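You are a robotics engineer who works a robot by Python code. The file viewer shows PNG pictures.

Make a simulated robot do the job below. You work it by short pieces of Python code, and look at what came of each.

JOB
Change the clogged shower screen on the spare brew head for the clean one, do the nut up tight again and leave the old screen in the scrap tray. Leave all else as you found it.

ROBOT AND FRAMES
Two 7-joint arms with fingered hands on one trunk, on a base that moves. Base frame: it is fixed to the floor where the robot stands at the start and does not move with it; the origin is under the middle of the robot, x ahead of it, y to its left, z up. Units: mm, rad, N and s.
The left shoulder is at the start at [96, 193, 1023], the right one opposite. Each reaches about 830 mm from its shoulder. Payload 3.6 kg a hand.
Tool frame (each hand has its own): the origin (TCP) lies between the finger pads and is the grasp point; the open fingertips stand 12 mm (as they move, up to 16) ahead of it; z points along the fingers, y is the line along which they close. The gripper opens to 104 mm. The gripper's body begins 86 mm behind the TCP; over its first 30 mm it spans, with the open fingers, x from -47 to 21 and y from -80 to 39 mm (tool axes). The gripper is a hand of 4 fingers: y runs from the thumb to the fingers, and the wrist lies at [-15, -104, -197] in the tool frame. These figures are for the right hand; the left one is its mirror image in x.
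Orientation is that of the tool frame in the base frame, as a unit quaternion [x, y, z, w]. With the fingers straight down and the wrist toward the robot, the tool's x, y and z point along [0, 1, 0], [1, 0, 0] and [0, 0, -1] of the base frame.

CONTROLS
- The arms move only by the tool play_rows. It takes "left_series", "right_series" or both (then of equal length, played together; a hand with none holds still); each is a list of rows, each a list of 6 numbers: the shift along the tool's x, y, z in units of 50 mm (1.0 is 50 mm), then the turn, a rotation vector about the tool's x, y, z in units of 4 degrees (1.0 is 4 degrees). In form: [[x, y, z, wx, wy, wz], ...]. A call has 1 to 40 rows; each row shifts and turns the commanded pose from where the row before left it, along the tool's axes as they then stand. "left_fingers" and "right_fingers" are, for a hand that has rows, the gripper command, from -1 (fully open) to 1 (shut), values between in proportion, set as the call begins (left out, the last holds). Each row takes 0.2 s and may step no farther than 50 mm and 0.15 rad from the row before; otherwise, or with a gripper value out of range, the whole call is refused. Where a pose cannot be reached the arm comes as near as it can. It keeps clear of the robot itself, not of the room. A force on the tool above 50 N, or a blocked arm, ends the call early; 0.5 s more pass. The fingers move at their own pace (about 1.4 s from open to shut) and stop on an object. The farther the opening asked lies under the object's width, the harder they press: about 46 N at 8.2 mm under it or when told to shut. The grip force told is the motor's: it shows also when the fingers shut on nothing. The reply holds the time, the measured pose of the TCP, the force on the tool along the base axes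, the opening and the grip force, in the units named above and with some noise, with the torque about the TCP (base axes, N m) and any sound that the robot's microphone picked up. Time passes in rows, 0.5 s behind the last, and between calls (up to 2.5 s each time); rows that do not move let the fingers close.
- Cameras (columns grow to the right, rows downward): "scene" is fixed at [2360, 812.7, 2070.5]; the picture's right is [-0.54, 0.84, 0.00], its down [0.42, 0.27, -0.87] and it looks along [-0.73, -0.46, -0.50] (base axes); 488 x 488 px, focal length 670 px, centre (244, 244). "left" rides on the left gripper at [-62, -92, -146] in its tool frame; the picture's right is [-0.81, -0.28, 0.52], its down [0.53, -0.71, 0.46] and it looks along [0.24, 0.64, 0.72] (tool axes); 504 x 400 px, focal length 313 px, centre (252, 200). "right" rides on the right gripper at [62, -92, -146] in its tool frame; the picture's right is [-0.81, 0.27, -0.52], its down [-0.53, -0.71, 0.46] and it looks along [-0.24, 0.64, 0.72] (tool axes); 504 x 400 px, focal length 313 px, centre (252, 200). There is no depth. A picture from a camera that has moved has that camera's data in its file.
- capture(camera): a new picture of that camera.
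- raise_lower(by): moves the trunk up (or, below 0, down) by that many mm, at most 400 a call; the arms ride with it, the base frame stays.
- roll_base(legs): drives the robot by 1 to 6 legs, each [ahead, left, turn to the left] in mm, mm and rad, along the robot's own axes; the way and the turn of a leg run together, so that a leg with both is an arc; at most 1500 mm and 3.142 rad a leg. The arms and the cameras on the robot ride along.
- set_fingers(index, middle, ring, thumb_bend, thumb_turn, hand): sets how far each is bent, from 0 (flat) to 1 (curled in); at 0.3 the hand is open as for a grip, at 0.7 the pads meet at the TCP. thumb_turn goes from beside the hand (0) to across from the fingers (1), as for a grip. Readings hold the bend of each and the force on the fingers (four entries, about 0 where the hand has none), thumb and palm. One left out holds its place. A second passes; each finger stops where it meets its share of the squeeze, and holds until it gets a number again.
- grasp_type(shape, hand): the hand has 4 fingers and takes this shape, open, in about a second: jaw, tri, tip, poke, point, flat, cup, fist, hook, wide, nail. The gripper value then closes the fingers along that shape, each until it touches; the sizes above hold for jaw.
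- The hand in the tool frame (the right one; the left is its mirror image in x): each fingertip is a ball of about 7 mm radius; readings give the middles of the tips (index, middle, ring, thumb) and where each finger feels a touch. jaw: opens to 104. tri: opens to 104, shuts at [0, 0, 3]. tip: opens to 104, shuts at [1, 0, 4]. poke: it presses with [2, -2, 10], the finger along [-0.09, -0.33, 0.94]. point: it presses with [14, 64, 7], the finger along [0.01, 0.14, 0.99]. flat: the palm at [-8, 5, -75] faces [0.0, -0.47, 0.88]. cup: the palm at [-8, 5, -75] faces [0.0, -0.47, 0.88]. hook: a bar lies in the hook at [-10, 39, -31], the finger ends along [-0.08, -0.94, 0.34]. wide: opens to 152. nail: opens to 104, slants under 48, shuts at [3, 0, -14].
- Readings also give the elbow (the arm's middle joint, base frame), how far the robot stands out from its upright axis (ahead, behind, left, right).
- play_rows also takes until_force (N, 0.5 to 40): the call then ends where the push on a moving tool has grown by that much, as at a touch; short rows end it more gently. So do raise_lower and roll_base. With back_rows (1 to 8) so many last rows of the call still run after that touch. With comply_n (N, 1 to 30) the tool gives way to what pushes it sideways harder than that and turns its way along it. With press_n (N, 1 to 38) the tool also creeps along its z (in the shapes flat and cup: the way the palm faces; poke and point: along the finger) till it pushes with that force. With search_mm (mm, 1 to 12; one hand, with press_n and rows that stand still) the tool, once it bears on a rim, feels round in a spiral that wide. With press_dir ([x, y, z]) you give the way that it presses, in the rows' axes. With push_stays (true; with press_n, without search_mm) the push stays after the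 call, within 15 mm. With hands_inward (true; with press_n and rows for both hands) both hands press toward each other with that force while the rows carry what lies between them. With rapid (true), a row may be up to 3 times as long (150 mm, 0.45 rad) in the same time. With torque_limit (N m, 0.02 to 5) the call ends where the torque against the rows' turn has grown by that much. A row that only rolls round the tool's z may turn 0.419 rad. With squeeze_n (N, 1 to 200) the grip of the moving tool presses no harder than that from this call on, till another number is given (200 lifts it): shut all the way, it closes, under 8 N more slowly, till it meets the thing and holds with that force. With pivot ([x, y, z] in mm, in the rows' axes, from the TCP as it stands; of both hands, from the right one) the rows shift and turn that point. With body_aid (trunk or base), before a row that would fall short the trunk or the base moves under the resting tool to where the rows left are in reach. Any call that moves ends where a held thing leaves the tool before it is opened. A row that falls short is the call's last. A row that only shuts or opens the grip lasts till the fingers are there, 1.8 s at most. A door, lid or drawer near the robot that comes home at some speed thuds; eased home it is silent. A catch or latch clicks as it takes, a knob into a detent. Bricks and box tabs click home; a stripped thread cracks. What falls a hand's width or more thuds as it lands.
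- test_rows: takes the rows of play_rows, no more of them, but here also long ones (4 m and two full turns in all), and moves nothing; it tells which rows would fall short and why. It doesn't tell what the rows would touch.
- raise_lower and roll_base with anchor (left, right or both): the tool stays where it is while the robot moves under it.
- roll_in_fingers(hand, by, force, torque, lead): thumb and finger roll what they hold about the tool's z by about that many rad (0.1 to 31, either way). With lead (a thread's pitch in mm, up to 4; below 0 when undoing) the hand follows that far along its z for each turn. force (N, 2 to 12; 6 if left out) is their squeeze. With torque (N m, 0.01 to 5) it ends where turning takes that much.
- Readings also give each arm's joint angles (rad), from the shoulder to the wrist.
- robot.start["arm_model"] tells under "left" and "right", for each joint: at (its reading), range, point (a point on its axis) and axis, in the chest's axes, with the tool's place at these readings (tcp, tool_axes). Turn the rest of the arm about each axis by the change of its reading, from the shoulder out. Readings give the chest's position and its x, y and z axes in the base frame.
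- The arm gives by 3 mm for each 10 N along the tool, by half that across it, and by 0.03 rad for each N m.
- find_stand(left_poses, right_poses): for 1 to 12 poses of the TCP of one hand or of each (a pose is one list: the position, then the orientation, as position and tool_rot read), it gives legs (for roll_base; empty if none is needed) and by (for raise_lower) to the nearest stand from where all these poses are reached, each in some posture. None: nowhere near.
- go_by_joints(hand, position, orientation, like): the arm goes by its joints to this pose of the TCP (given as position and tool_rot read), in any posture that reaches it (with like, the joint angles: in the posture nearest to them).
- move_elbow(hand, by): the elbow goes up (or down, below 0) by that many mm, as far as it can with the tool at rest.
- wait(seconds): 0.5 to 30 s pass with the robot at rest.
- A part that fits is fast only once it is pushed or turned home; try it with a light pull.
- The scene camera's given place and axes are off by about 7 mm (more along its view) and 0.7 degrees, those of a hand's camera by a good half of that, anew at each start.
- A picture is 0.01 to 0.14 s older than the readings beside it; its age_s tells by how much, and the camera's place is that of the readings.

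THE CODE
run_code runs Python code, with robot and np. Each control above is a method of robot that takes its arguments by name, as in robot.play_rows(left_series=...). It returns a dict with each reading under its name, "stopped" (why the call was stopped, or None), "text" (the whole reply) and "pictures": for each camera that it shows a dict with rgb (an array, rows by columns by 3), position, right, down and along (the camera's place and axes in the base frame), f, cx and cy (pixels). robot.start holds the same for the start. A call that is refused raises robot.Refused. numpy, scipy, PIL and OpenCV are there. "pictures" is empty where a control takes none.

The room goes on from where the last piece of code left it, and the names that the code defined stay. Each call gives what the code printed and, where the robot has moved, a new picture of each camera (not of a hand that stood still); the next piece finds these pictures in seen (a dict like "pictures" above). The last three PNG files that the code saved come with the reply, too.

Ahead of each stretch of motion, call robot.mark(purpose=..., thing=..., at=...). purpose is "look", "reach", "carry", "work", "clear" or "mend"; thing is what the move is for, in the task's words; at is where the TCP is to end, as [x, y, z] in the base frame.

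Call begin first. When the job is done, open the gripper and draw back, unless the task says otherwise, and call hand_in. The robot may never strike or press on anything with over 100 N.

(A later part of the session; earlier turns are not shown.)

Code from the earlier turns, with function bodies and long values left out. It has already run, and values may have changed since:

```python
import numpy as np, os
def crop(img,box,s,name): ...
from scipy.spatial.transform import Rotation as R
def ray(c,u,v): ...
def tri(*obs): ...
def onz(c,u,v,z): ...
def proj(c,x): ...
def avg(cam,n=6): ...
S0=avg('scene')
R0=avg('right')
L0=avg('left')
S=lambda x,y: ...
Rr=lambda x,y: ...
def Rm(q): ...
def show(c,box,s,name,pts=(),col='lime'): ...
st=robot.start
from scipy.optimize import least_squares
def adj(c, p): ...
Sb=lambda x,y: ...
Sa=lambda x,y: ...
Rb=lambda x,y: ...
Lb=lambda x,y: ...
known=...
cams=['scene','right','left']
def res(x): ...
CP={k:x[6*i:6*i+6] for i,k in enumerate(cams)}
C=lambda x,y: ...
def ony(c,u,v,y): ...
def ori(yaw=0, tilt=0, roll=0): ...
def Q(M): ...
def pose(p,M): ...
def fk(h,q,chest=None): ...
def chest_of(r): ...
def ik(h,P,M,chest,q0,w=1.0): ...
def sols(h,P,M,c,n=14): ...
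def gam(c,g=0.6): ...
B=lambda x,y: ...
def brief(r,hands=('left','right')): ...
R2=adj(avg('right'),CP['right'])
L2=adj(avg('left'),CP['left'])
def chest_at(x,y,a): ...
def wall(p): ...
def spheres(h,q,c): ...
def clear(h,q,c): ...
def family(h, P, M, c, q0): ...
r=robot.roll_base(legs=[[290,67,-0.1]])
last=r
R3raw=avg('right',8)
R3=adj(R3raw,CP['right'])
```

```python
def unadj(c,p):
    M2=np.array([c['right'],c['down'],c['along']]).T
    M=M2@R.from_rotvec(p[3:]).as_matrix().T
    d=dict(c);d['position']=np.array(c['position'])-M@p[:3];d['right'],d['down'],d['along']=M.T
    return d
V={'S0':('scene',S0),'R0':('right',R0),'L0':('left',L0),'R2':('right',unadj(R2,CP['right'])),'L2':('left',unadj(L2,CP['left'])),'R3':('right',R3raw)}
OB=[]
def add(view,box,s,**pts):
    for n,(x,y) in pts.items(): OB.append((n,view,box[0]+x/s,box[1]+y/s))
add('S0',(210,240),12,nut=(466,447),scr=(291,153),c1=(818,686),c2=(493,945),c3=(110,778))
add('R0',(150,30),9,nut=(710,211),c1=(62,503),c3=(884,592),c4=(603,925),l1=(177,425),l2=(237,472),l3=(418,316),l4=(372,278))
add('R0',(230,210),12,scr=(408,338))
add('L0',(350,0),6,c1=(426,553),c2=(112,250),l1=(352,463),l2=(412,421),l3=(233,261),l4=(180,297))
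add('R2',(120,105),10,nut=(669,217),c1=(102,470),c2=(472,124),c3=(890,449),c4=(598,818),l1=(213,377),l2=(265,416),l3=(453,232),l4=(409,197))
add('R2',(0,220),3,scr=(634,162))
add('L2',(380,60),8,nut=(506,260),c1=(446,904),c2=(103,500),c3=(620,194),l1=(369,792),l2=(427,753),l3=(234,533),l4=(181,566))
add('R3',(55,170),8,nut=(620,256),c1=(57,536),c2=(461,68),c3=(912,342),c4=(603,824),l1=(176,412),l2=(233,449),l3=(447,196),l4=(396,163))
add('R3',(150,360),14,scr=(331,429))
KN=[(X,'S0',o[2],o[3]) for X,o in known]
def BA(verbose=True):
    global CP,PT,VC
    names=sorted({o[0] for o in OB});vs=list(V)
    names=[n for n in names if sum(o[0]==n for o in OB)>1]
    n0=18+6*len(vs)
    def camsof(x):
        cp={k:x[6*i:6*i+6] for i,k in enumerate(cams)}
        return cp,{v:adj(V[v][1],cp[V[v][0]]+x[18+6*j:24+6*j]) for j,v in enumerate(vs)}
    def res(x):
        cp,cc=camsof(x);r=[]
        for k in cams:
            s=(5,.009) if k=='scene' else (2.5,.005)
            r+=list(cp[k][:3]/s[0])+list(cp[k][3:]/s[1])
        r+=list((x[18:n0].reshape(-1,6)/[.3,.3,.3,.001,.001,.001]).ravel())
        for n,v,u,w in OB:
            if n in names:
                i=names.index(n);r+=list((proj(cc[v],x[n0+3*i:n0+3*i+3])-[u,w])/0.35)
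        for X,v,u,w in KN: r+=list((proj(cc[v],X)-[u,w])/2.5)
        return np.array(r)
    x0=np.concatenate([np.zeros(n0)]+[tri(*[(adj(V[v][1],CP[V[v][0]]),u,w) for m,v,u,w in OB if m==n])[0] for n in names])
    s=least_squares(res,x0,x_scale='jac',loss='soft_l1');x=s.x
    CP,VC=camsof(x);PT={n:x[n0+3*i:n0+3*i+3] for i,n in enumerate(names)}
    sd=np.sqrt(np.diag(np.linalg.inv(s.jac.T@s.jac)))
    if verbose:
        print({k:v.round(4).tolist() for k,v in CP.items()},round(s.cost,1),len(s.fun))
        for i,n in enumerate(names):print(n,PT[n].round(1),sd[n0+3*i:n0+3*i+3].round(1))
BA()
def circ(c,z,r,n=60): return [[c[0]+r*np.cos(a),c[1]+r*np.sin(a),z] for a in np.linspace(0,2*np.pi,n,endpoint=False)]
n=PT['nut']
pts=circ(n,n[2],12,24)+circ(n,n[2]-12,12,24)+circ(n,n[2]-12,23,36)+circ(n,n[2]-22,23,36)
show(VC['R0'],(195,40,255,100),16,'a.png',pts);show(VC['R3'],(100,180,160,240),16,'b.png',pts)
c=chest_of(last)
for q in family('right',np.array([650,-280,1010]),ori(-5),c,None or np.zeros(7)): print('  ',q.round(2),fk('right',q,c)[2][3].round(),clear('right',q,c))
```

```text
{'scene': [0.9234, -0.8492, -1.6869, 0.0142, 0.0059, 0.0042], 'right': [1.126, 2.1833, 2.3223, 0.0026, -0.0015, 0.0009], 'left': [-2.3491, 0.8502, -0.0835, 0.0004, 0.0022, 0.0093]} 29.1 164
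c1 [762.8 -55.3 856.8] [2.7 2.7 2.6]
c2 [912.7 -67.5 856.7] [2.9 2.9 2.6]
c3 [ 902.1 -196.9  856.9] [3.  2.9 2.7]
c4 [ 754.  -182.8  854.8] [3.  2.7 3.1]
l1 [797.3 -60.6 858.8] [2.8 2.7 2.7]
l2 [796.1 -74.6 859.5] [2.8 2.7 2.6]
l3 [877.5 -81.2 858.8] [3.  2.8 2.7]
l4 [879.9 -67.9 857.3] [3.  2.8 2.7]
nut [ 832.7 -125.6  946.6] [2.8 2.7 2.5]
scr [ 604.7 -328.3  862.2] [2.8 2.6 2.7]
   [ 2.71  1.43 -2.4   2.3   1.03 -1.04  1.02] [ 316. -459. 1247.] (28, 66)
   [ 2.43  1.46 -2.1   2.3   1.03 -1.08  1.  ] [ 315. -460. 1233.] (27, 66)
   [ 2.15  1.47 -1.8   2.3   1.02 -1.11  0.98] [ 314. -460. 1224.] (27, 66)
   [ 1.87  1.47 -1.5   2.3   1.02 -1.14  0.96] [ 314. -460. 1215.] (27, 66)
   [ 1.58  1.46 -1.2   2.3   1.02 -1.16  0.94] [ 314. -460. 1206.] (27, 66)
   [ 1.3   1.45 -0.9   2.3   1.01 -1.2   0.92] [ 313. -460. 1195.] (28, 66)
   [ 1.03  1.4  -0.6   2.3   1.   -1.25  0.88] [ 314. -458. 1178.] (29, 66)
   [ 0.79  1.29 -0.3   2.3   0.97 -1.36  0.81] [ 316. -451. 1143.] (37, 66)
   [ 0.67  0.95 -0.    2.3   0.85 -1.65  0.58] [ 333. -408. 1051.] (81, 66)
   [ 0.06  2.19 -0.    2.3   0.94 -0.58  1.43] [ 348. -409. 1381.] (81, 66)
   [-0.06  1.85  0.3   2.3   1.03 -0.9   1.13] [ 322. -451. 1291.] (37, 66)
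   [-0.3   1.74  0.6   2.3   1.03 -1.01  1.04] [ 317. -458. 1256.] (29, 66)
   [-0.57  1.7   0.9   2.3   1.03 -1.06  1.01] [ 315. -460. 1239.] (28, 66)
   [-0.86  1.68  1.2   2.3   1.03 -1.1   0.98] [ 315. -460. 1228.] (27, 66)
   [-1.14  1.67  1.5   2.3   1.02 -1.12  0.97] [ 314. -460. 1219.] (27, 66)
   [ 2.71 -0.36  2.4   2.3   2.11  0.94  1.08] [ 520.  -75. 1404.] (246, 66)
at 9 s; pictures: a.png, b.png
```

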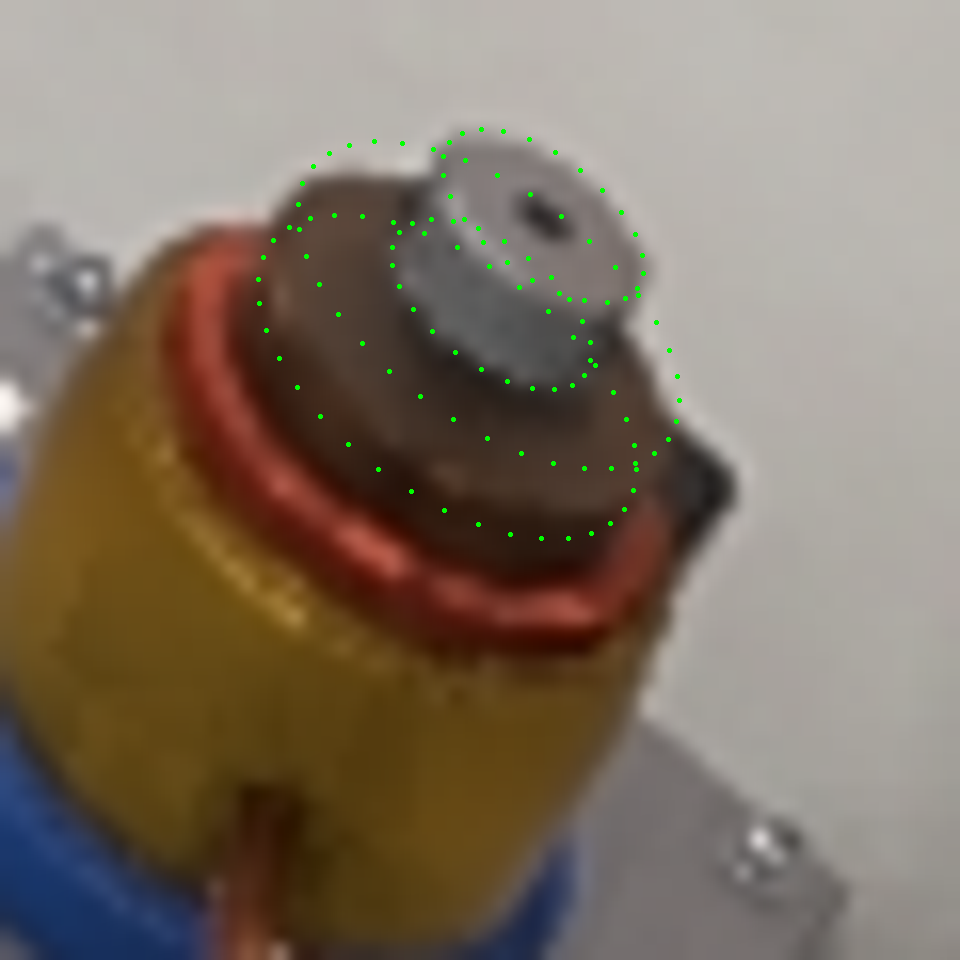

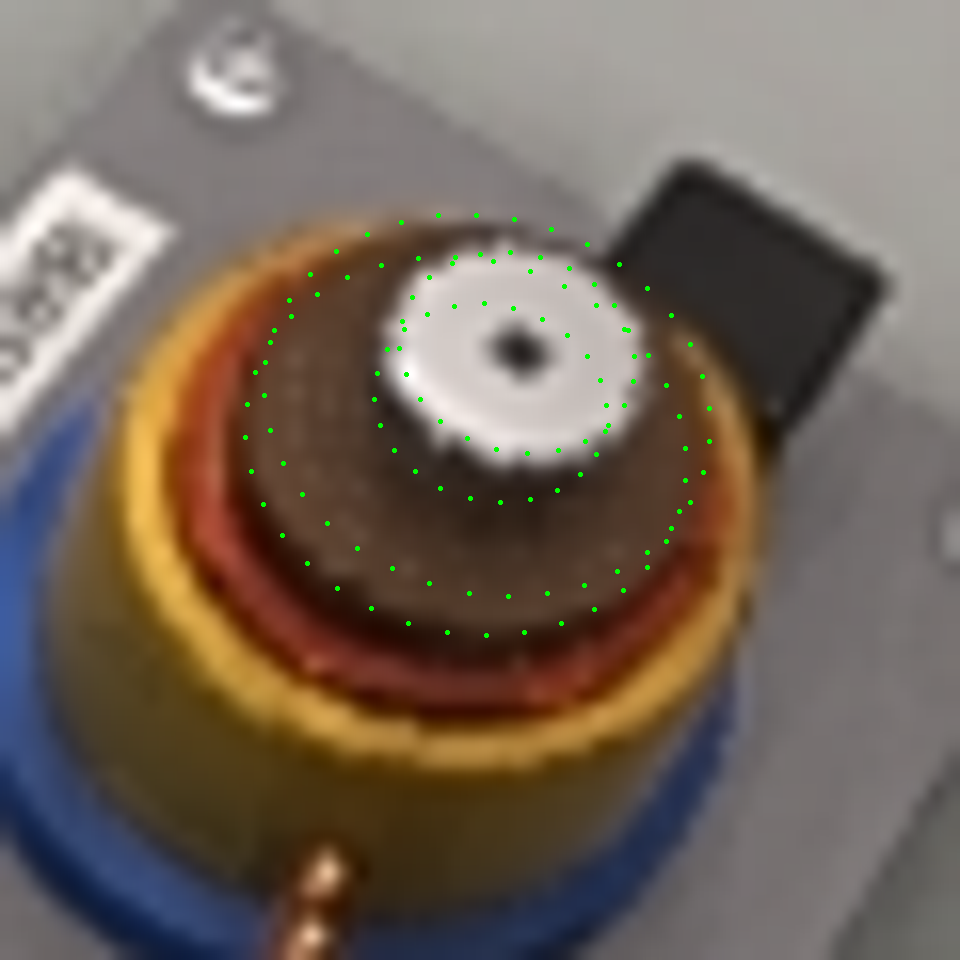

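```python
c=chest_of(last);Pw=np.array([670,-245,1015.]);Mw=ori(-5)
F=family('right',Pw,Mw,c,None or np.zeros(7))
for q in F: print('  ',q.round(2),fk('right',q,c)[2][3].round(),clear('right',q,c))
qa=np.array(last['right_joint angles'])
qb=min(F,key=lambda q:abs(q[2]+.6)+abs(q[1]-.8))
print(qb)
for t in np.linspace(0,1,11):
    q=qa+(qb-qa)*t;P_,M_,pts=fk('right',q,c);print(round(t,1),P_.round(),M_[:,2].round(2),pts[3].round(),clear('right',q,c))
```

```text
[ 2.69  1.24 -2.4   2.28  1.02 -1.    1.21] [ 361. -445. 1282.] (46, 63)
   [ 2.43  1.3  -2.1   2.28  1.01 -1.09  1.15] [ 359. -450. 1254.] (41, 63)
   [ 2.16  1.33 -1.8   2.28  1.   -1.16  1.1 ] [ 357. -452. 1232.] (39, 63)
   [ 1.89  1.33 -1.5   2.28  0.99 -1.22  1.06] [ 357. -452. 1213.] (38, 63)
   [ 1.62  1.32 -1.2   2.28  0.98 -1.28  1.02] [ 357. -451. 1193.] (39, 63)
   [ 1.35  1.28 -0.9   2.28  0.96 -1.35  0.96] [ 357. -448. 1168.] (43, 63)
   [ 1.11  1.19 -0.6   2.28  0.92 -1.46  0.89] [ 359. -439. 1134.] (51, 63)
   [ 0.9   0.99 -0.3   2.28  0.84 -1.63  0.74] [ 367. -413. 1076.] (78, 63)
   [ 0.81  0.57 -0.    2.28  0.59 -1.93  0.39] [ 395. -328.  991.] (165, 63)
   [-0.05  2.57 -0.    2.28  0.7  -0.4   1.96] [ 406. -329. 1442.] (165, 63)
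   [-0.14  2.15  0.3   2.28  1.   -0.75  1.42] [ 374. -413. 1358.] (78, 63)
   [-0.34  1.96  0.6   2.28  1.02 -0.95  1.25] [ 364. -440. 1300.] (51, 63)
   [-0.59  1.87  0.9   2.28  1.02 -1.06  1.17] [ 360. -448. 1266.] (43, 63)
   [-0.85  1.82  1.2   2.28  1.01 -1.13  1.12] [ 358. -451. 1242.] (39, 63)
   [-1.12  1.81  1.5   2.28  1.   -1.19  1.08] [ 357. -452. 1222.] (38, 63)
[ 1.10549821  1.18637557 -0.6         2.27914768  0.92280233 -1.4557235
  0.88737483]
0.0 [ 633. -204. 1293.] [-0. -0. -1.] [ 288. -367. 1445.] (118, 245)
0.1 [ 631. -256. 1276.] [ 0.01  0.   -1.  ] [ 274. -392. 1418.] (92, 209)
0.2 [ 627. -299. 1251.] [ 0.02  0.01 -1.  ] [ 263. -414. 1387.] (69, 179)
0.3 [ 623. -330. 1220.] [ 0.01  0.02 -1.  ] [ 258. -432. 1354.] (51, 155)
0.4 [ 622. -350. 1184.] [-0.    0.03 -1.  ] [ 258. -446. 1319.] (37, 135)
0.5 [ 623. -357. 1148.] [-0.02  0.04 -1.  ] [ 263. -456. 1283.] (27, 118)
0.6 [ 628. -353. 1112.] [-0.03  0.05 -1.  ] [ 273. -461. 1248.] (23, 95)
0.7 [ 636. -339. 1080.] [-0.04  0.04 -1.  ] [ 289. -462. 1215.] (23, 75)
0.8 [ 646. -315. 1052.] [-0.04  0.04 -1.  ] [ 309. -459. 1184.] (28, 63)
0.9 [ 658. -283. 1030.] [-0.03  0.02 -1.  ] [ 332. -451. 1157.] (37, 58)
1.0 [ 670. -245. 1015.] [ 0. -0. -1.] [ 359. -439. 1134.] (51, 63)
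at 9 s; pictures: none, as the robot has not moved
```

```python
robot.mark(purpose='reach',thing='clogged shower screen',at=Pw.tolist())
r=robot.go_by_joints(hand='right',position=Pw.tolist(),orientation=Q(Mw),like=qb.tolist());brief(r);last=r
```

```text
stopped: None clock 11.7
left pos [805.9, 160.5, 1252.2] yaw -4.3 z [ 0.003 -0.003 -1.   ] F [-0.4, 0.4, -0.4] T [0.01, -0.01, -0.01] w 103.6 g 0.0
   q [1.936, 0.494, -0.688, 1.6, 0.925, -2.007, 0.688] elbow [602.0, 345.9, 1233.4] ff [0.1, 0.0, 0.0, 0.0, 0.0, 0.1] tips [[-5.9, 58.0, 3.2], [11.0, 58.8, 3.8], [26.8, 59.9, -0.1], [-0.3, -59.9, 1.9]]
right pos [670.9, -243.6, 1015.7] yaw -4.9 z [ 0.     0.003 -1.   ] F [0.5, 0.2, 0.7] T [-0.02, -0.05, -0.01] w 103.8 g 0.1
   q [1.077, 1.169, -0.564, 2.278, 0.916, -1.468, 0.871] elbow [359.9, -438.2, 1128.5] ff [0.0, 0.0, 0.1, 0.0, 0.1, 0.0] tips [[6.6, 58.2, 2.8], [-9.9, 58.9, 4.1], [-28.0, 59.1, -0.5], [-0.5, -59.3, 1.8]]
base [236.0, 46.7, -0.078] out [636.0, 260.0, 402.0, 550.0] chest [274.0, 44.3, 1227.4] [0.9159, -0.0698, -0.3953] [-449.0, 87.0]
stops so far : 1
at 12 s; pictures: scene, right
```

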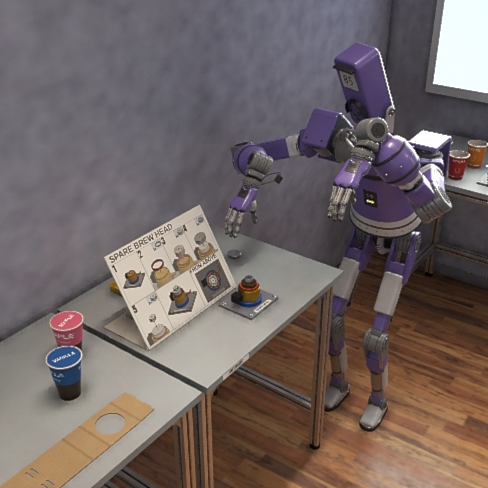

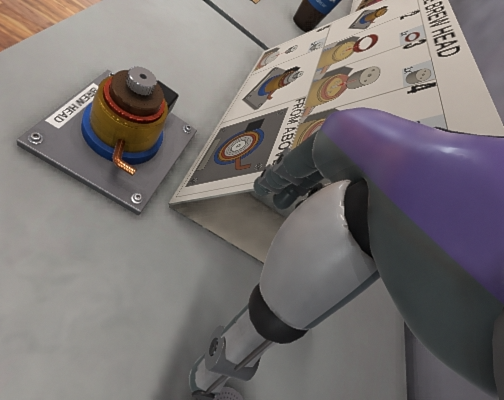

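```python
def meas(h,n=5):
    L=[robot.capture(camera=h) for i in range(n)]
    p=np.mean([l[h+'_position'] for l in L],0);M=R.from_quat([l[h+'_tool_rot'] for l in L]).mean().as_matrix()
    return p,M
def rows_along(p0,M0,way,v=35,w=0.11,ease=True):
    # way: list of (p,M); smooth piecewise path, steps of at most v mm / w rad
    P=[np.array(p0,float)]+[np.array(p,float) for p,M in way];Ms=[M0]+[M for p,M in way]
    seg=[max(np.linalg.norm(P[i+1]-P[i])/v,np.linalg.norm(R.from_matrix(Ms[i].T@Ms[i+1]).as_rotvec())/w,1e-6) for i in range(len(way))]
    T=np.concatenate([[0],np.cumsum(seg)]);n=max(1,int(np.ceil(T[-1]*(1.25 if ease and T[-1]>2 else 1)-1e-6)))
    s=np.linspace(0,1,n+1)
    if ease and T[-1]>2: s=s-0.25*np.sin(2*np.pi*s)/(2*np.pi)
    from scipy.interpolate import PchipInterpolator
    ip=PchipInterpolator(T,np.array(P),axis=0) if len(P)>2 else (lambda t:P[0]+(P[1]-P[0])*t/T[-1])
    rows=[];p=P[0];M=M0
    for t in s[1:]*T[-1]:
        i=min(np.searchsorted(T,t,side='right')-1,len(way)-1);f=(t-T[i])/seg[i]
        Mn=Ms[i]@R.from_rotvec(f*R.from_matrix(Ms[i].T@Ms[i+1]).as_rotvec()).as_matrix();pn=np.array(ip(t))
        rows.append(list(M.T@(pn-p)/50)+list(np.degrees(R.from_matrix(M.T@Mn).as_rotvec())/4));p,M=pn,Mn
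    return [[float(a) for a in r] for r in rows]
def gv(w): return float(np.clip(1-w/52,-1,1))
def go(h,way,fingers=None,v=35,w=0.11,test=False,start=None,extra=0,**kw):
    global last
    p0,M0=start or meas(h)
    rows=rows_along(p0,M0,way,v,w)+[[0]*6]*extra
    if test: return robot.test_rows(**{h+'_series':rows})['text']
    a={h+'_series':rows}
    if fingers is not None:a[h+'_fingers']=fingers
    last=robot.play_rows(**a,**kw);brief(last,(h,));return last
R4raw=avg('right',8);V['R4']=('right',R4raw)
n=PT['nut'];ML=ori(-35)
way=[([826,-70,1075],ori(-28)),([n[0],n[1],985],ML)]
print(go('left',way,test=True))
robot.mark(purpose='reach',thing='nut',at=[float(n[0]),float(n[1]),946.])
r=robot.grasp_type(shape='tip',hand='left');brief(r,('left',))
go('left',way,fingers=gv(44))
L5raw=avg('left',6);R5raw=avg('right',6)
show(adj(R4raw,CP['right']),(10,55,210,225),5.5,'a.png',[n])
show(adj(L5raw,CP['left']),(150,150,350,350),5,'b.png',[n])
```

```text
Traceback (most recent call last):
  File "code20", line 33, in <module>
    print(go('left',way,test=True))
          ~~^^^^^^^^^^^^^^^^^^^^^^
  File "code20", line 24, in go
    p0,M0=start or meas(h)
                   ~~~~^^^
  File "code20", line 4, in meas
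    p=np.mean([l[h+'_position'] for l in L],0);M=R.from_quat([l[h+'_tool_rot'] for l in L]).mean().as_matrix()
               ~^^^^^^^^^^^^^^^
KeyError: 'left_position'
at 12 s; pictures: none, as the robot has not moved
```

```python
for i in range(4):
    q=robot.capture(camera='right');c=q['pictures']['right'];print(list(q),c['position'],c['right'],c['along'])
print(q['text'])
MOUNT={}
for h in ('left','right'):
    c=robot.start['pictures'][h];M=Rm(st[h+'_tool_rot'])
    MOUNT[h]=(M.T@(c['position']-np.array(st[h+'_position'])),M.T@np.array([c['right'],c['down'],c['along']]).T)
    print(MOUNT[h])
c=R4raw;M=Rm(last['right_tool_rot']);print(M.T@(c['position']-np.array(last['right_position'])),M.T@np.array([c['right'],c['down'],c['along']]).T) if 0 else None
```

```text
['stopped', 'text', 'taken', 'pictures'] [ 582.6 -174.8 1161.6] [ 0.2064 -0.8313  0.516 ] [ 0.6224 -0.2953 -0.7249]
['stopped', 'text', 'taken', 'pictures'] [ 582.6 -174.8 1161.6] [ 0.2064 -0.8313  0.516 ] [ 0.6224 -0.2953 -0.7249]
['stopped', 'text', 'taken', 'pictures'] [ 582.6 -174.8 1161.6] [ 0.2064 -0.8313  0.516 ] [ 0.6224 -0.2953 -0.7249]
['stopped', 'text', 'taken', 'pictures'] [ 582.6 -174.8 1161.6] [ 0.2064 -0.8313  0.516 ] [ 0.6224 -0.2953 -0.7249]
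taken
(array([ -62.59347934,  -92.89347934, -146.12021709]), array([[-0.81152946,  0.53185591,  0.24187365],
       [-0.27612946, -0.71404409,  0.64337365],
       [ 0.51496262,  0.45524322,  0.72625357]]))
(array([  62.8,  -92.4, -145.3]), array([[-0.8106, -0.533 , -0.2425],
       [ 0.2758, -0.7129,  0.6446],
       [-0.5165,  0.4557,  0.7249]]))
at 12 s; pictures: none, as the robot has not moved
```

```python
def orth(M): U,_,Vt=np.linalg.svd(M);return U@Vt
MR=orth(np.array([[-0.8107,0.2756,-0.5165],[-0.5328,-0.7131,0.4556],[-0.2427,0.6445,0.7249]]).T)
MLm=orth(np.array([[-0.8107,-0.2756,0.5165],[0.5328,-0.7131,0.4556],[0.2427,0.6445,0.7249]]).T)
MAX={'right':MR,'left':MLm};MP=[[62.6,-92.9,-146.1],[62.8,-92.4,-145.3]]
def tool_of(h,c):
    M=orth(np.array([c['right'],c['down'],c['along']]).T)@MAX[h].T
    o=np.mean(MP,0)*[1 if h=='right' else -1,1,1]
    return np.array(c['position'])-M@o,M
def meas(h): return tool_of(h,robot.capture(camera=h)['pictures'][h])
def learn(r):
    for h in ('left','right'):
        if h in r.get('pictures',{}):
            c=r['pictures'][h];M=tool_of(h,c)[1]
            MP.append(list(M.T@(np.array(c['position'])-r[h+'_position'])*[1 if h=='right' else -1,1,1]))
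learn({**last,'pictures':{h:robot.capture(camera=h)['pictures'][h] for h in ('left','right')}});print(np.round(MP,1))
def go(h,way,fingers=None,v=35,w=0.11,test=False,start=None,extra=0,**kw):
    global last
    p0,M0=start or meas(h)
    rows=rows_along(p0,M0,way,v,w)+[[0]*6]*extra
    if test: return robot.test_rows(**{h+'_series':rows})['text']
    a={h+'_series':rows}
    if fingers is not None:a[h+'_fingers']=fingers
    last=robot.play_rows(**a,**kw);brief(last,(h,));learn(last);return last
BA(False)
n=PT['nut'];ML=ori(-35)
way=[([826,-70,1075],ori(-28)),([n[0],n[1],985],ML)]
t=go('left',way,test=True);print(t)
```

```text
[[  62.6  -92.9 -146.1]
 [  62.8  -92.4 -145.3]
 [  61.6  -92.9 -146.4]
 [  61.3  -93.7 -145.9]]
every row is in reach
left fingertips at the last pose, as now bent (base frame): [[876.0, -164.0, 982.0], [887.0, -150.0, 981.0], [897.0, -137.0, 985.0], [784.0, -92.0, 983.0]]
at 12 s; pictures: scene
```

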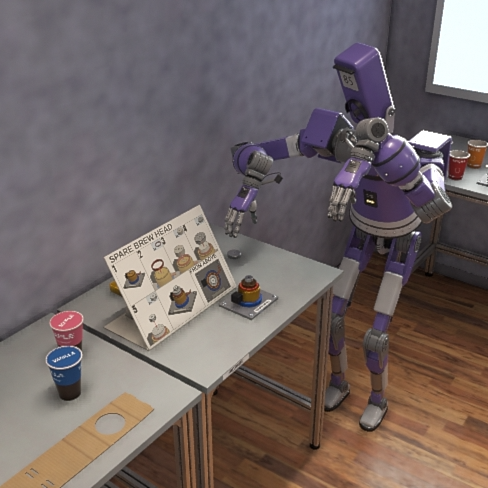

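```python
robot.mark(purpose='reach',thing='nut',at=[float(n[0]),float(n[1]),945.])
r=robot.grasp_type(shape='tip',hand='left');brief(r,('left',))
go('left',way,fingers=gv(44))
L5raw=avg('left',6);R5raw=avg('right',6)
show(adj(R4raw,CP['right']),(10,55,210,225),5.5,'a.png',[n])
show(adj(L5raw,CP['left']),(150,150,400,400),4.4,'b.png',[n])
print(meas('left'))
```

```text
stopped: None clock 12.6
left pos [805.9, 160.5, 1252.0] yaw -4.3 z [ 0.003 -0.003 -1.   ] F [0.2, 0.4, -0.1] T [0.04, 0.0, 0.01] w 97.9 g 0.0
   q [1.936, 0.494, -0.688, 1.602, 0.925, -2.005, 0.688] elbow [602.0, 345.9, 1233.4] ff [0.0, 0.0, 0.0, 0.0, 0.1, 0.1] tips [[0.2, 57.5, 1.2], [9.4, -4.1, -42.1], [25.5, -6.9, -52.5], [-0.3, -59.9, 1.9]]
base [235.9, 46.7, -0.078] out [627.0, 260.0, 402.0, 550.0] chest [274.0, 44.3, 1227.4] [0.9159, -0.0698, -0.3953] [-449.0, 87.0]
stops so far : 1
stopped: None clock 16.9
left pos [831.7, -125.4, 985.6] yaw -34.8 z [-0.004 -0.    -1.   ] F [0.2, -0.3, 0.1] T [0.02, -0.02, -0.02] w 44.3 g 0.0
   q [1.672, 0.014, -1.189, 1.157, 0.819, -1.208, 0.532] elbow [605.3, 190.7, 1135.5] ff [0.0, 0.0, 0.1, 0.0, 0.0, 0.0] tips [[0.4, 28.7, 3.9], [9.9, -2.9, -46.9], [24.9, -7.2, -55.4], [0.4, -29.6, 2.9]]
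base [236.0, 46.7, -0.078] out [660.0, 260.0, 260.0, 550.0] chest [273.9, 44.2, 1227.8] [0.9162, -0.0698, -0.3946] [-449.0, 87.0]
left joints allow a turn about the tool's z of : [0.873, -1.047]
stops so far : 1
(array([ 831.92120806, -127.62559609,  986.04934534]), array([[ 5.71133535e-01,  8.20851659e-01, -3.00657314e-03],
       [ 8.20854455e-01, -5.71137230e-01, -4.77484648e-04],
       [-2.10910992e-03, -2.19525146e-03, -9.99995366e-01]]))
at 17 s; pictures: scene, left, a.png, b.png
```

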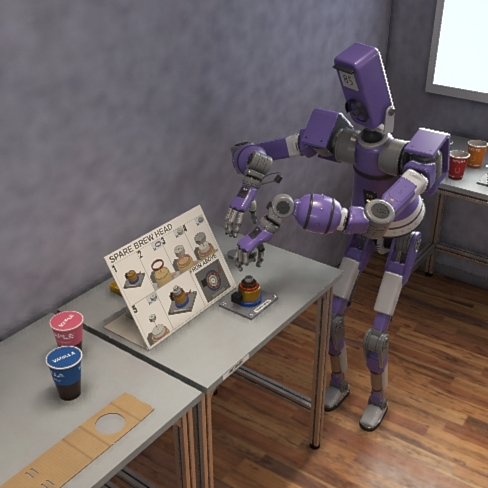

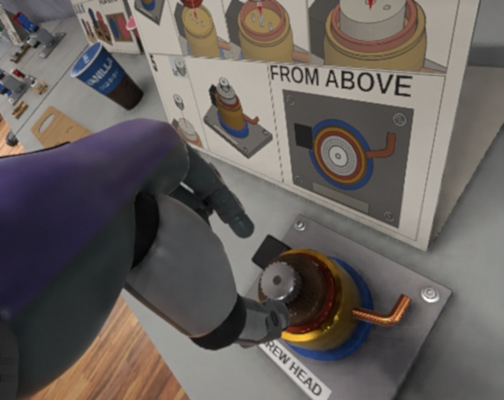

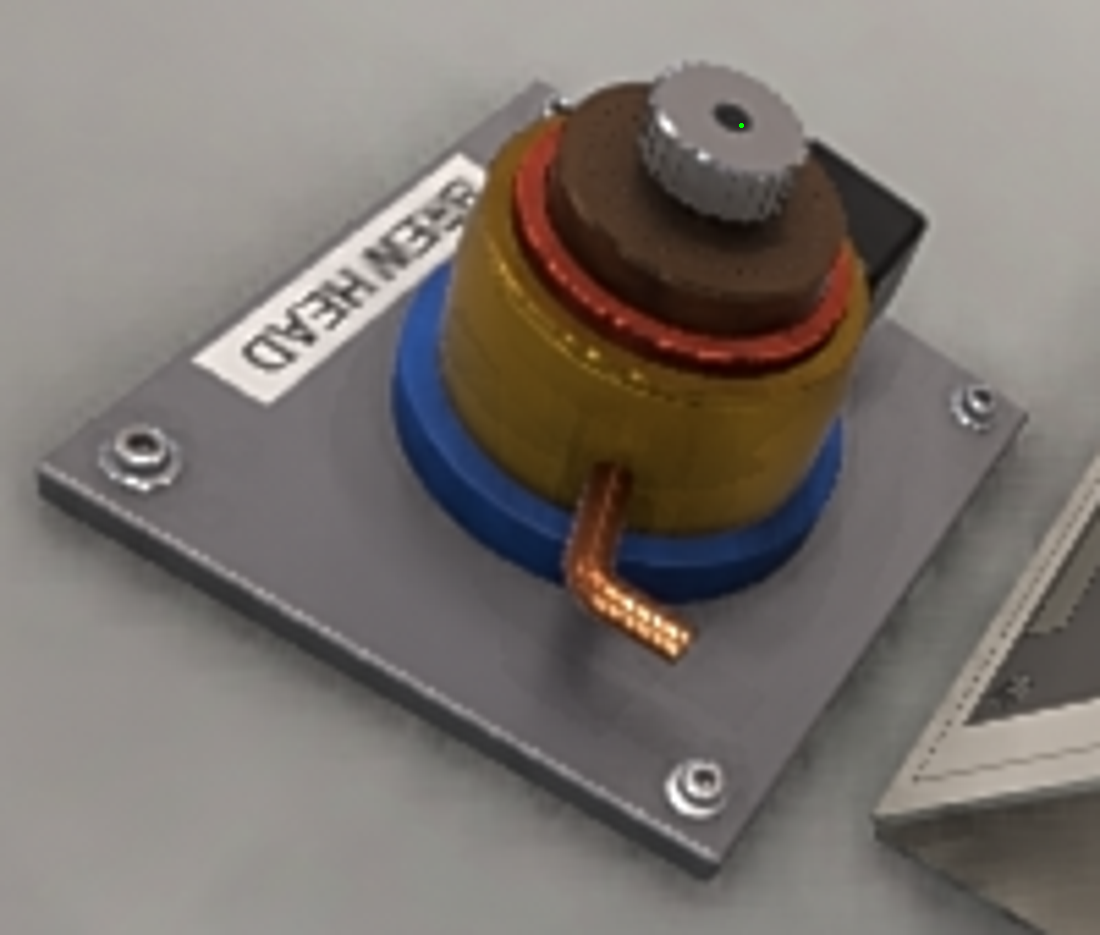

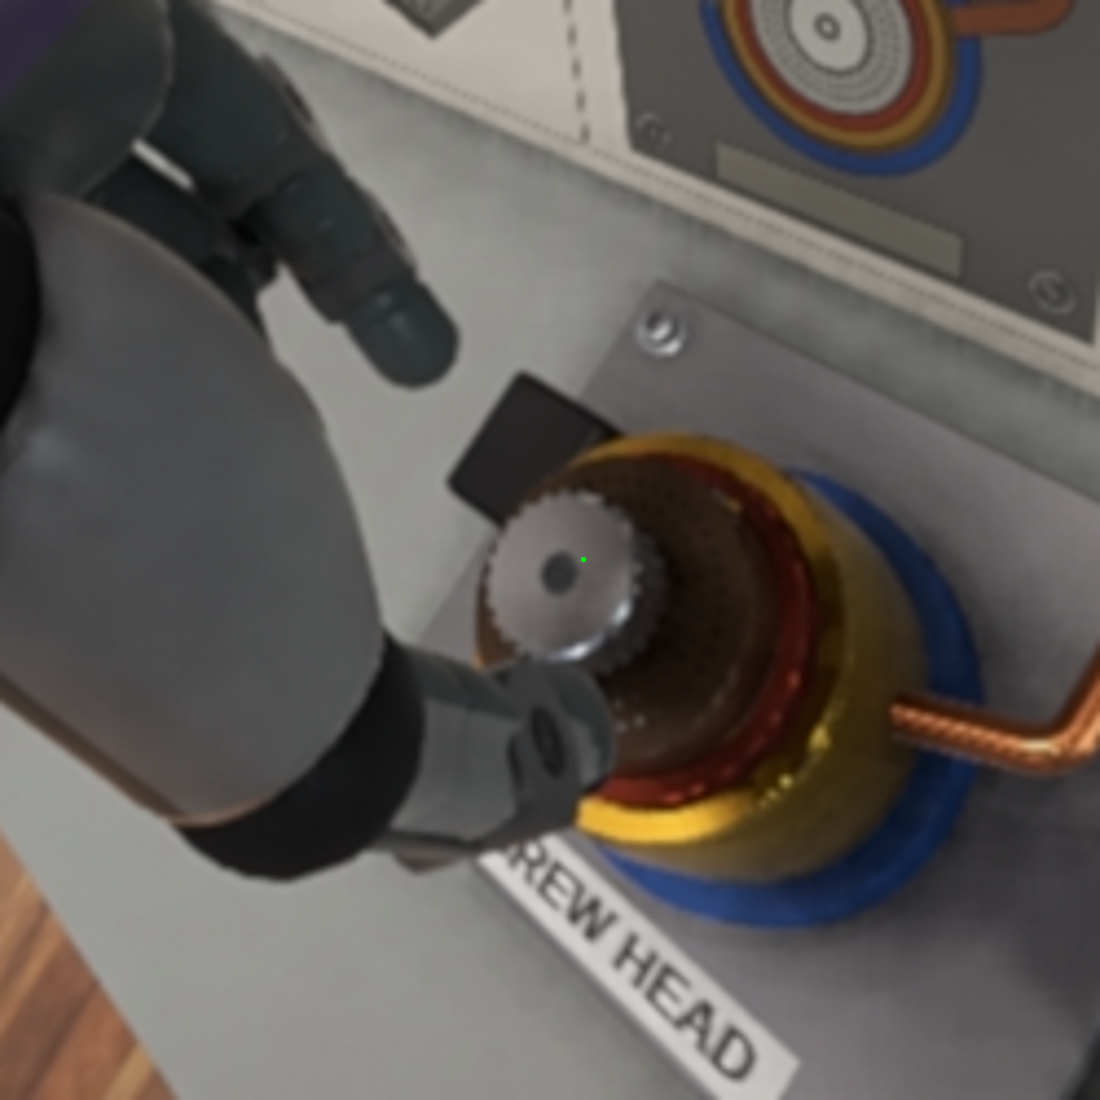

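```python
print(np.round(MP,1));print(last['text'])
for i in range(3):
    c=robot.capture(camera='left')['pictures']['left'];print(c['position'],c['right'],c['down'],c['along'])
c=last['pictures']['left'];print(c['position'],c['right'],c['down'],c['along'])
print(fk('left',last['left_joint angles'],chest_of(last))[0])
show(adj(L5raw,CP['left']),(240,200,470,400),5,'a.png')
show(adj(R5raw,CP['right']),(20,0,220,140),5.5,'b.png')
```

```text
[[  62.6  -92.9 -146.1]
 [  62.8  -92.4 -145.3]
 [  61.6  -92.9 -146.4]
 [  61.3  -93.7 -145.9]]
clock: 16.9
left_position: [831.7, -125.4, 985.6]
left_tool_rot: [0.886, 0.463, -0.002, -0.001]
left_contact_force: [0.2, -0.3, 0.1]
left_wrist_torque: [0.02, -0.02, -0.02]
left_width: 44.3
left_grasp_force: 0.0
left_shape: tip
left_bend: [0.53, 0.93, 0.95, 0.53, 1.0]
left_finger forces: [0.0, 0.0, 0.1, 0.0, 0.0, 0.0]
left_fingertips: [[0.4, 28.7, 3.9], [9.9, -2.9, -46.9], [24.9, -7.2, -55.4], [0.4, -29.6, 2.9]]
left_joint angles: [1.672, 0.014, -1.189, 1.157, 0.819, -1.208, 0.532]
left_elbow: [605.3, 190.7, 1135.5]
right_position: [671.4, -245.2, 1015.4]
right_tool_rot: [0.737, 0.676, 0.002, -0.002]
right_contact_force: [0.2, 0.5, 0.4]
right_wrist_torque: [-0.01, 0.0, 0.01]
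right_width: 103.8
right_grasp_force: 0.0
right_shape: jaw
right_bend: [0.3, 0.3, 0.3, 0.3, 0.97]
right_finger forces: [0.1, 0.0, 0.1, 0.1, 0.0, 0.0]
right_fingertips: [[6.6, 58.2, 2.8], [-9.9, 58.9, 4.1], [-28.0, 59.1, -0.5], [-0.5, -59.3, 1.8]]
right_joint angles: [1.073, 1.171, -0.564, 2.276, 0.918, -1.466, 0.873]
right_elbow: [358.0, -437.0, 1131.3]
left joints allow a turn about the tool's z of: [0.873, -1.047]
trunk travel left (down, up): [-449.0, 87.0]
robot x, y, heading: [236.0, 46.7, -0.078]
stands out: [660.0, 260.0, 260.0, 550.0]
chest position: [273.9, 44.2, 1227.8]
chest axes: [[0.9162, -0.0698, -0.3946], [0.0759, 0.9971, 0.0], [0.3935, -0.03, 0.9188]]
stops so far: 1
[ 720.6 -125.4 1132.3] [-0.6908 -0.5083 -0.5142] [-0.2824  0.8444 -0.4552] [ 0.6655 -0.1692 -0.7269]
[ 720.6 -125.4 1132.3] [-0.6908 -0.5083 -0.5142] [-0.2824  0.8444 -0.4552] [ 0.6655 -0.1692 -0.7269]
[ 720.6 -125.4 1132.3] [-0.6908 -0.5083 -0.5142] [-0.2824  0.8444 -0.4552] [ 0.6655 -0.1692 -0.7269]
Traceback (most recent call last):
  File "code24", line 5, in <module>
    c=last['pictures']['left'];print(c['position'],c['right'],c['down'],c['along'])
      ~~~~~~~~~~~~~~~~^^^^^^^^
KeyError: 'left'
at 17 s; pictures: none, as the robot has not moved
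```

```python
r=robot.wait(seconds=0.5);brief(r)
for h in ('left','right'):
    c=robot.capture(camera=h)['pictures'][h];print(h,c['position'],tool_of(h,c)[0].round(1),tool_of(h,c)[1][:,2].round(4),r[h+'_tool_rot'])
show(adj(L5raw,CP['left']),(240,200,470,400),5,'a.png')
show(adj(R5raw,CP['right']),(20,0,220,140),5.5,'b.png')
```

```text
stopped: None clock 17.4
left pos [831.7, -125.0, 985.6] yaw -34.8 z [-0.003 -0.004 -1.   ] F [-0.9, 0.0, -0.5] T [0.0, -0.02, 0.0] w 44.3 g 0.1
   q [1.67, 0.016, -1.189, 1.159, 0.819, -1.21, 0.534] elbow [604.1, 189.4, 1133.7] ff [0.1, 0.1, 0.0, 0.0, 0.0, 0.0] tips [[0.4, 28.7, 3.9], [9.9, -2.9, -46.9], [24.9, -7.2, -55.4], [0.4, -29.6, 2.9]]
right pos [671.3, -245.1, 1015.4] yaw -4.9 z [ 0.     0.006 -1.   ] F [0.1, 0.5, 0.5] T [0.02, -0.01, 0.0] w 103.8 g 0.0
   q [1.073, 1.171, -0.564, 2.276, 0.918, -1.464, 0.873] elbow [358.0, -437.0, 1131.3] ff [0.0, 0.0, 0.1, 0.0, 0.0, 0.1] tips [[6.6, 58.2, 2.8], [-9.9, 58.9, 4.1], [-28.0, 59.1, -0.5], [-0.5, -59.3, 1.8]]
base [235.9, 46.7, -0.078] out [660.0, 260.0, 260.0, 550.0] chest [273.8, 44.3, 1227.8] [0.9162, -0.0698, -0.3946] [-449.0, 87.0]
stops so far : 1
left [ 720.5 -125.1 1132.3] [ 831.8 -127.3  986.1] [-0.0029 -0.0013 -1.    ] [0.886, 0.463, -0.002, 0.001]
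right [ 583.2 -176.1 1161.1] [ 670.8 -245.6 1015.2] [ 0.0016  0.0018 -1.    ] [0.737, 0.676, 0.002, -0.002]
at 17 s; pictures: scene, a.png, b.png
```

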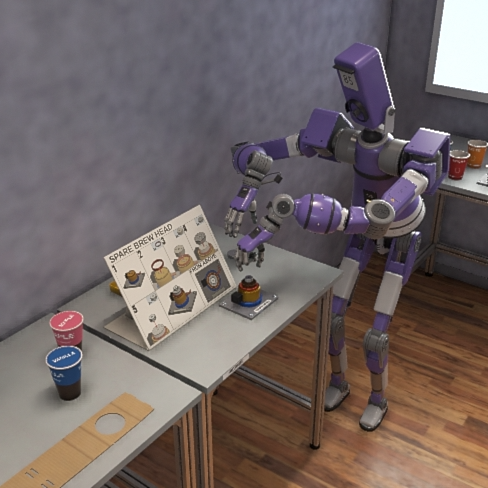

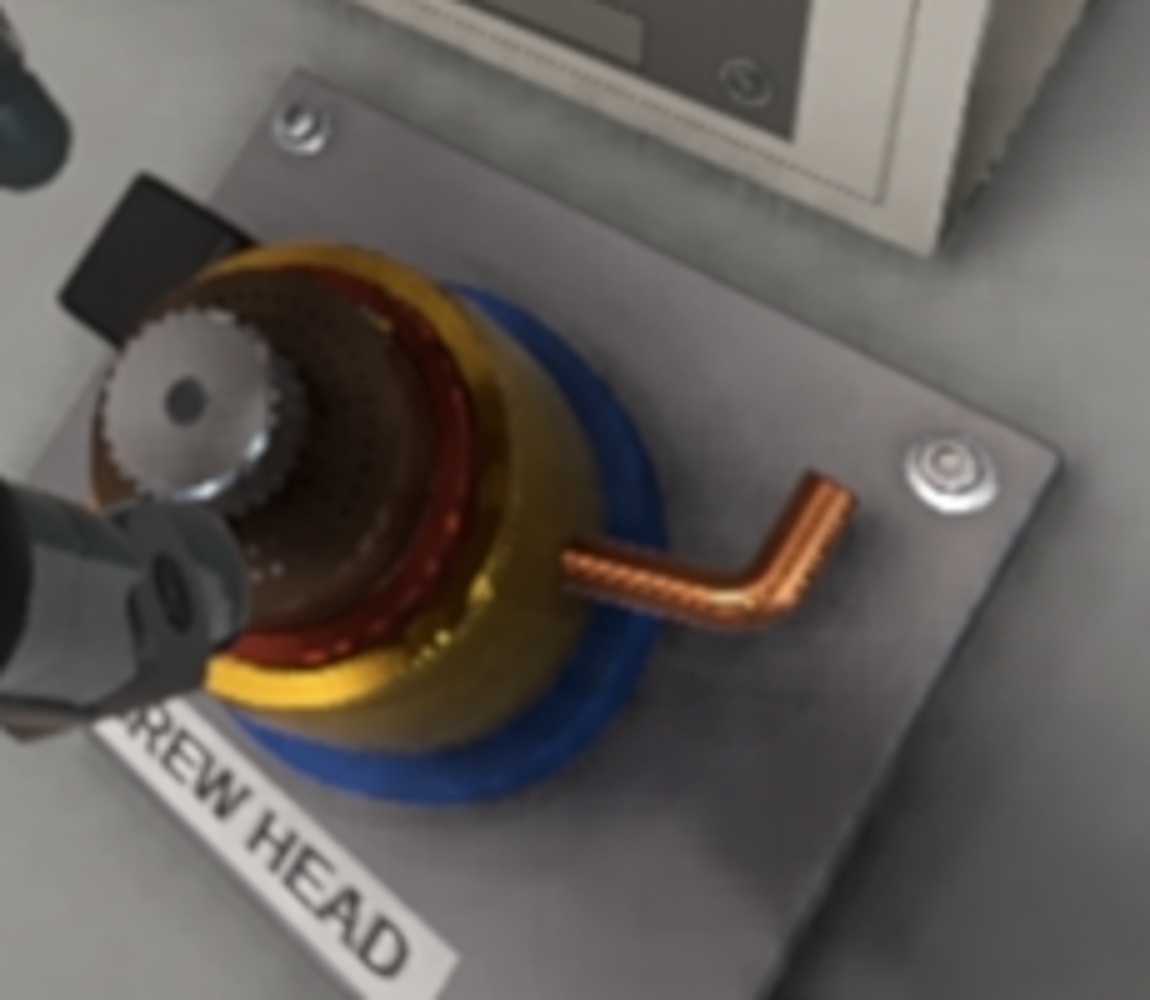

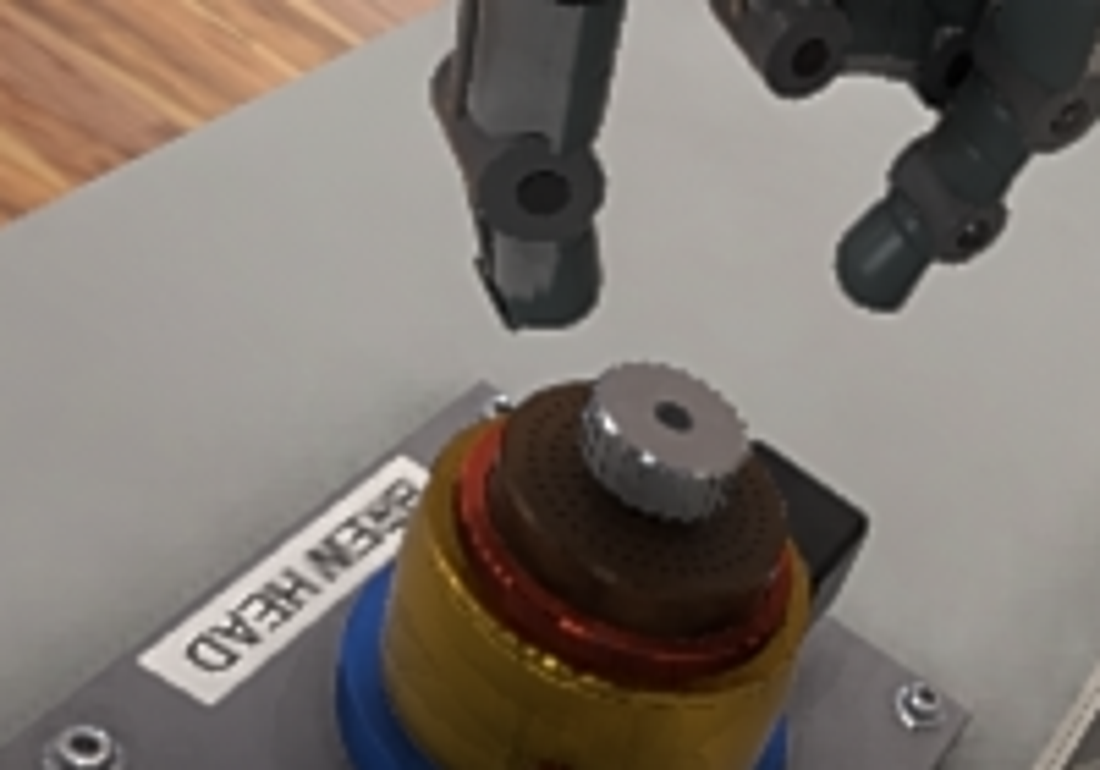

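```python
V['R5']=('right',R5raw);V['L5']=('left',L5raw)
add('R4',(10,55),5.5,nut=(730,116),c1=(38,465),c2=(537,80),c3=(1029,414),c4=(716,866),l1=(190,359),l2=(268,405),l4=(464,152),s1=(140,442),s3=(982,400),s4=(703,777))
add('R5',(20,0),5.5,nut=(672,414),c2=(486,381),c3=(971,713),l1=(137,658),l2=(213,706),l4=(413,454),s1=(85,746),s3=(925,696))
add('L5',(240,200),5,nut=(186,401),c3=(298,69),c4=(1060,452),l2=(459,959),s3=(297,121),s4=(950,462))
def tipw(view,h,t):
    p,M=tool_of(h,V[view][1]);return p+M@np.array(t)
KN+= [(tipw('L5','left',[0.4,28.7,3.9]),'R5',20+881/5.5,266/5.5),(tipw('L5','left',[0.4,-29.6,2.9]),'R5',20+555/5.5,283/5.5),
      (tipw('L5','left',[0.4,28.7,3.9]),'L5',150+410/4.4,150+338/4.4)]
for X,v,u,w in KN[-3:]: print(proj(adj(V[v][1],CP[V[v][0]]),X),u,w)
KN0=list(KN);KN=KN0[:7]
BA()
for X,v,u,w in KN0[-3:]: print(proj(VC[v],X),u,w)
print('index tip seen',tri((VC['R5'],*KN0[-3][2:]),(VC['L5'],*KN0[-1][2:])),KN0[-1][0])
show(VC['R4'],(240,150,320,230),12,'a.png',[tipw('R4','right',t) for t in st['right_fingertips']])
show(VC['L5'],(215,195,295,275),12,'b.png',[KN0[-1][0]])
```

```text
[182.16132401  47.3721324 ] 180.1818181818182 48.36363636363637
[123.95966925  47.61122917] 120.9090909090909 51.45454545454545
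[244.64047264 221.75986505] 243.1818181818182 226.8181818181818
{'scene': [1.818, -2.0319, -1.1988, 0.0136, 0.0051, 0.0028], 'right': [3.0218, 0.628, 4.3521, 0.0066, -0.0036, 0.0006], 'left': [-1.4141, -0.3584, 1.7205, 0.0037, -0.0025, 0.007]} 51.2 232
c1 [766.3 -54.1 859.4] [2.  1.8 2.4]
c2 [915.8 -66.  859.5] [2.1 2.  2.4]
c3 [ 905.3 -195.1  859.5] [2.1 1.9 2.5]
c4 [ 756.8 -182.5  858. ] [1.8 1.7 2.5]
l1 [800.2 -59.2 861.7] [2.1 1.9 2.4]
l2 [799.7 -73.3 861.2] [2.  1.9 2.3]
l3 [880.6 -79.7 861.4] [2.3 2.  2.5]
l4 [883.  -66.4 860.2] [2.2 2.  2.4]
nut [ 835.5 -124.2  948.7] [2.  1.8 2.3]
s1 [-40235710.6 -24234728.   62057393.2] [1.94133043e+12 1.16927427e+12 2.99410403e+12]
s3 [ 895.8 -183.6  864.9] [2.5 1.9 3.1]
s4 [ 767.5 -173.1  866. ] [1.9 1.7 2.6]
scr [ 608.9 -327.2  863.8] [1.9 1.7 2.7]
[181.26013754  49.23138672] 180.1818181818182 48.36363636363637
[122.48171616  49.60652054] 120.9090909090909 51.45454545454545
[244.3651923  225.00753192] 243.1818181818182 226.8181818181818
index tip seen (array([ 856. , -142.4,  981.9]), [0.1, 0.1]) [ 855.69637844 -143.690755    982.08551605]
at 17 s; pictures: a.png, b.png
```

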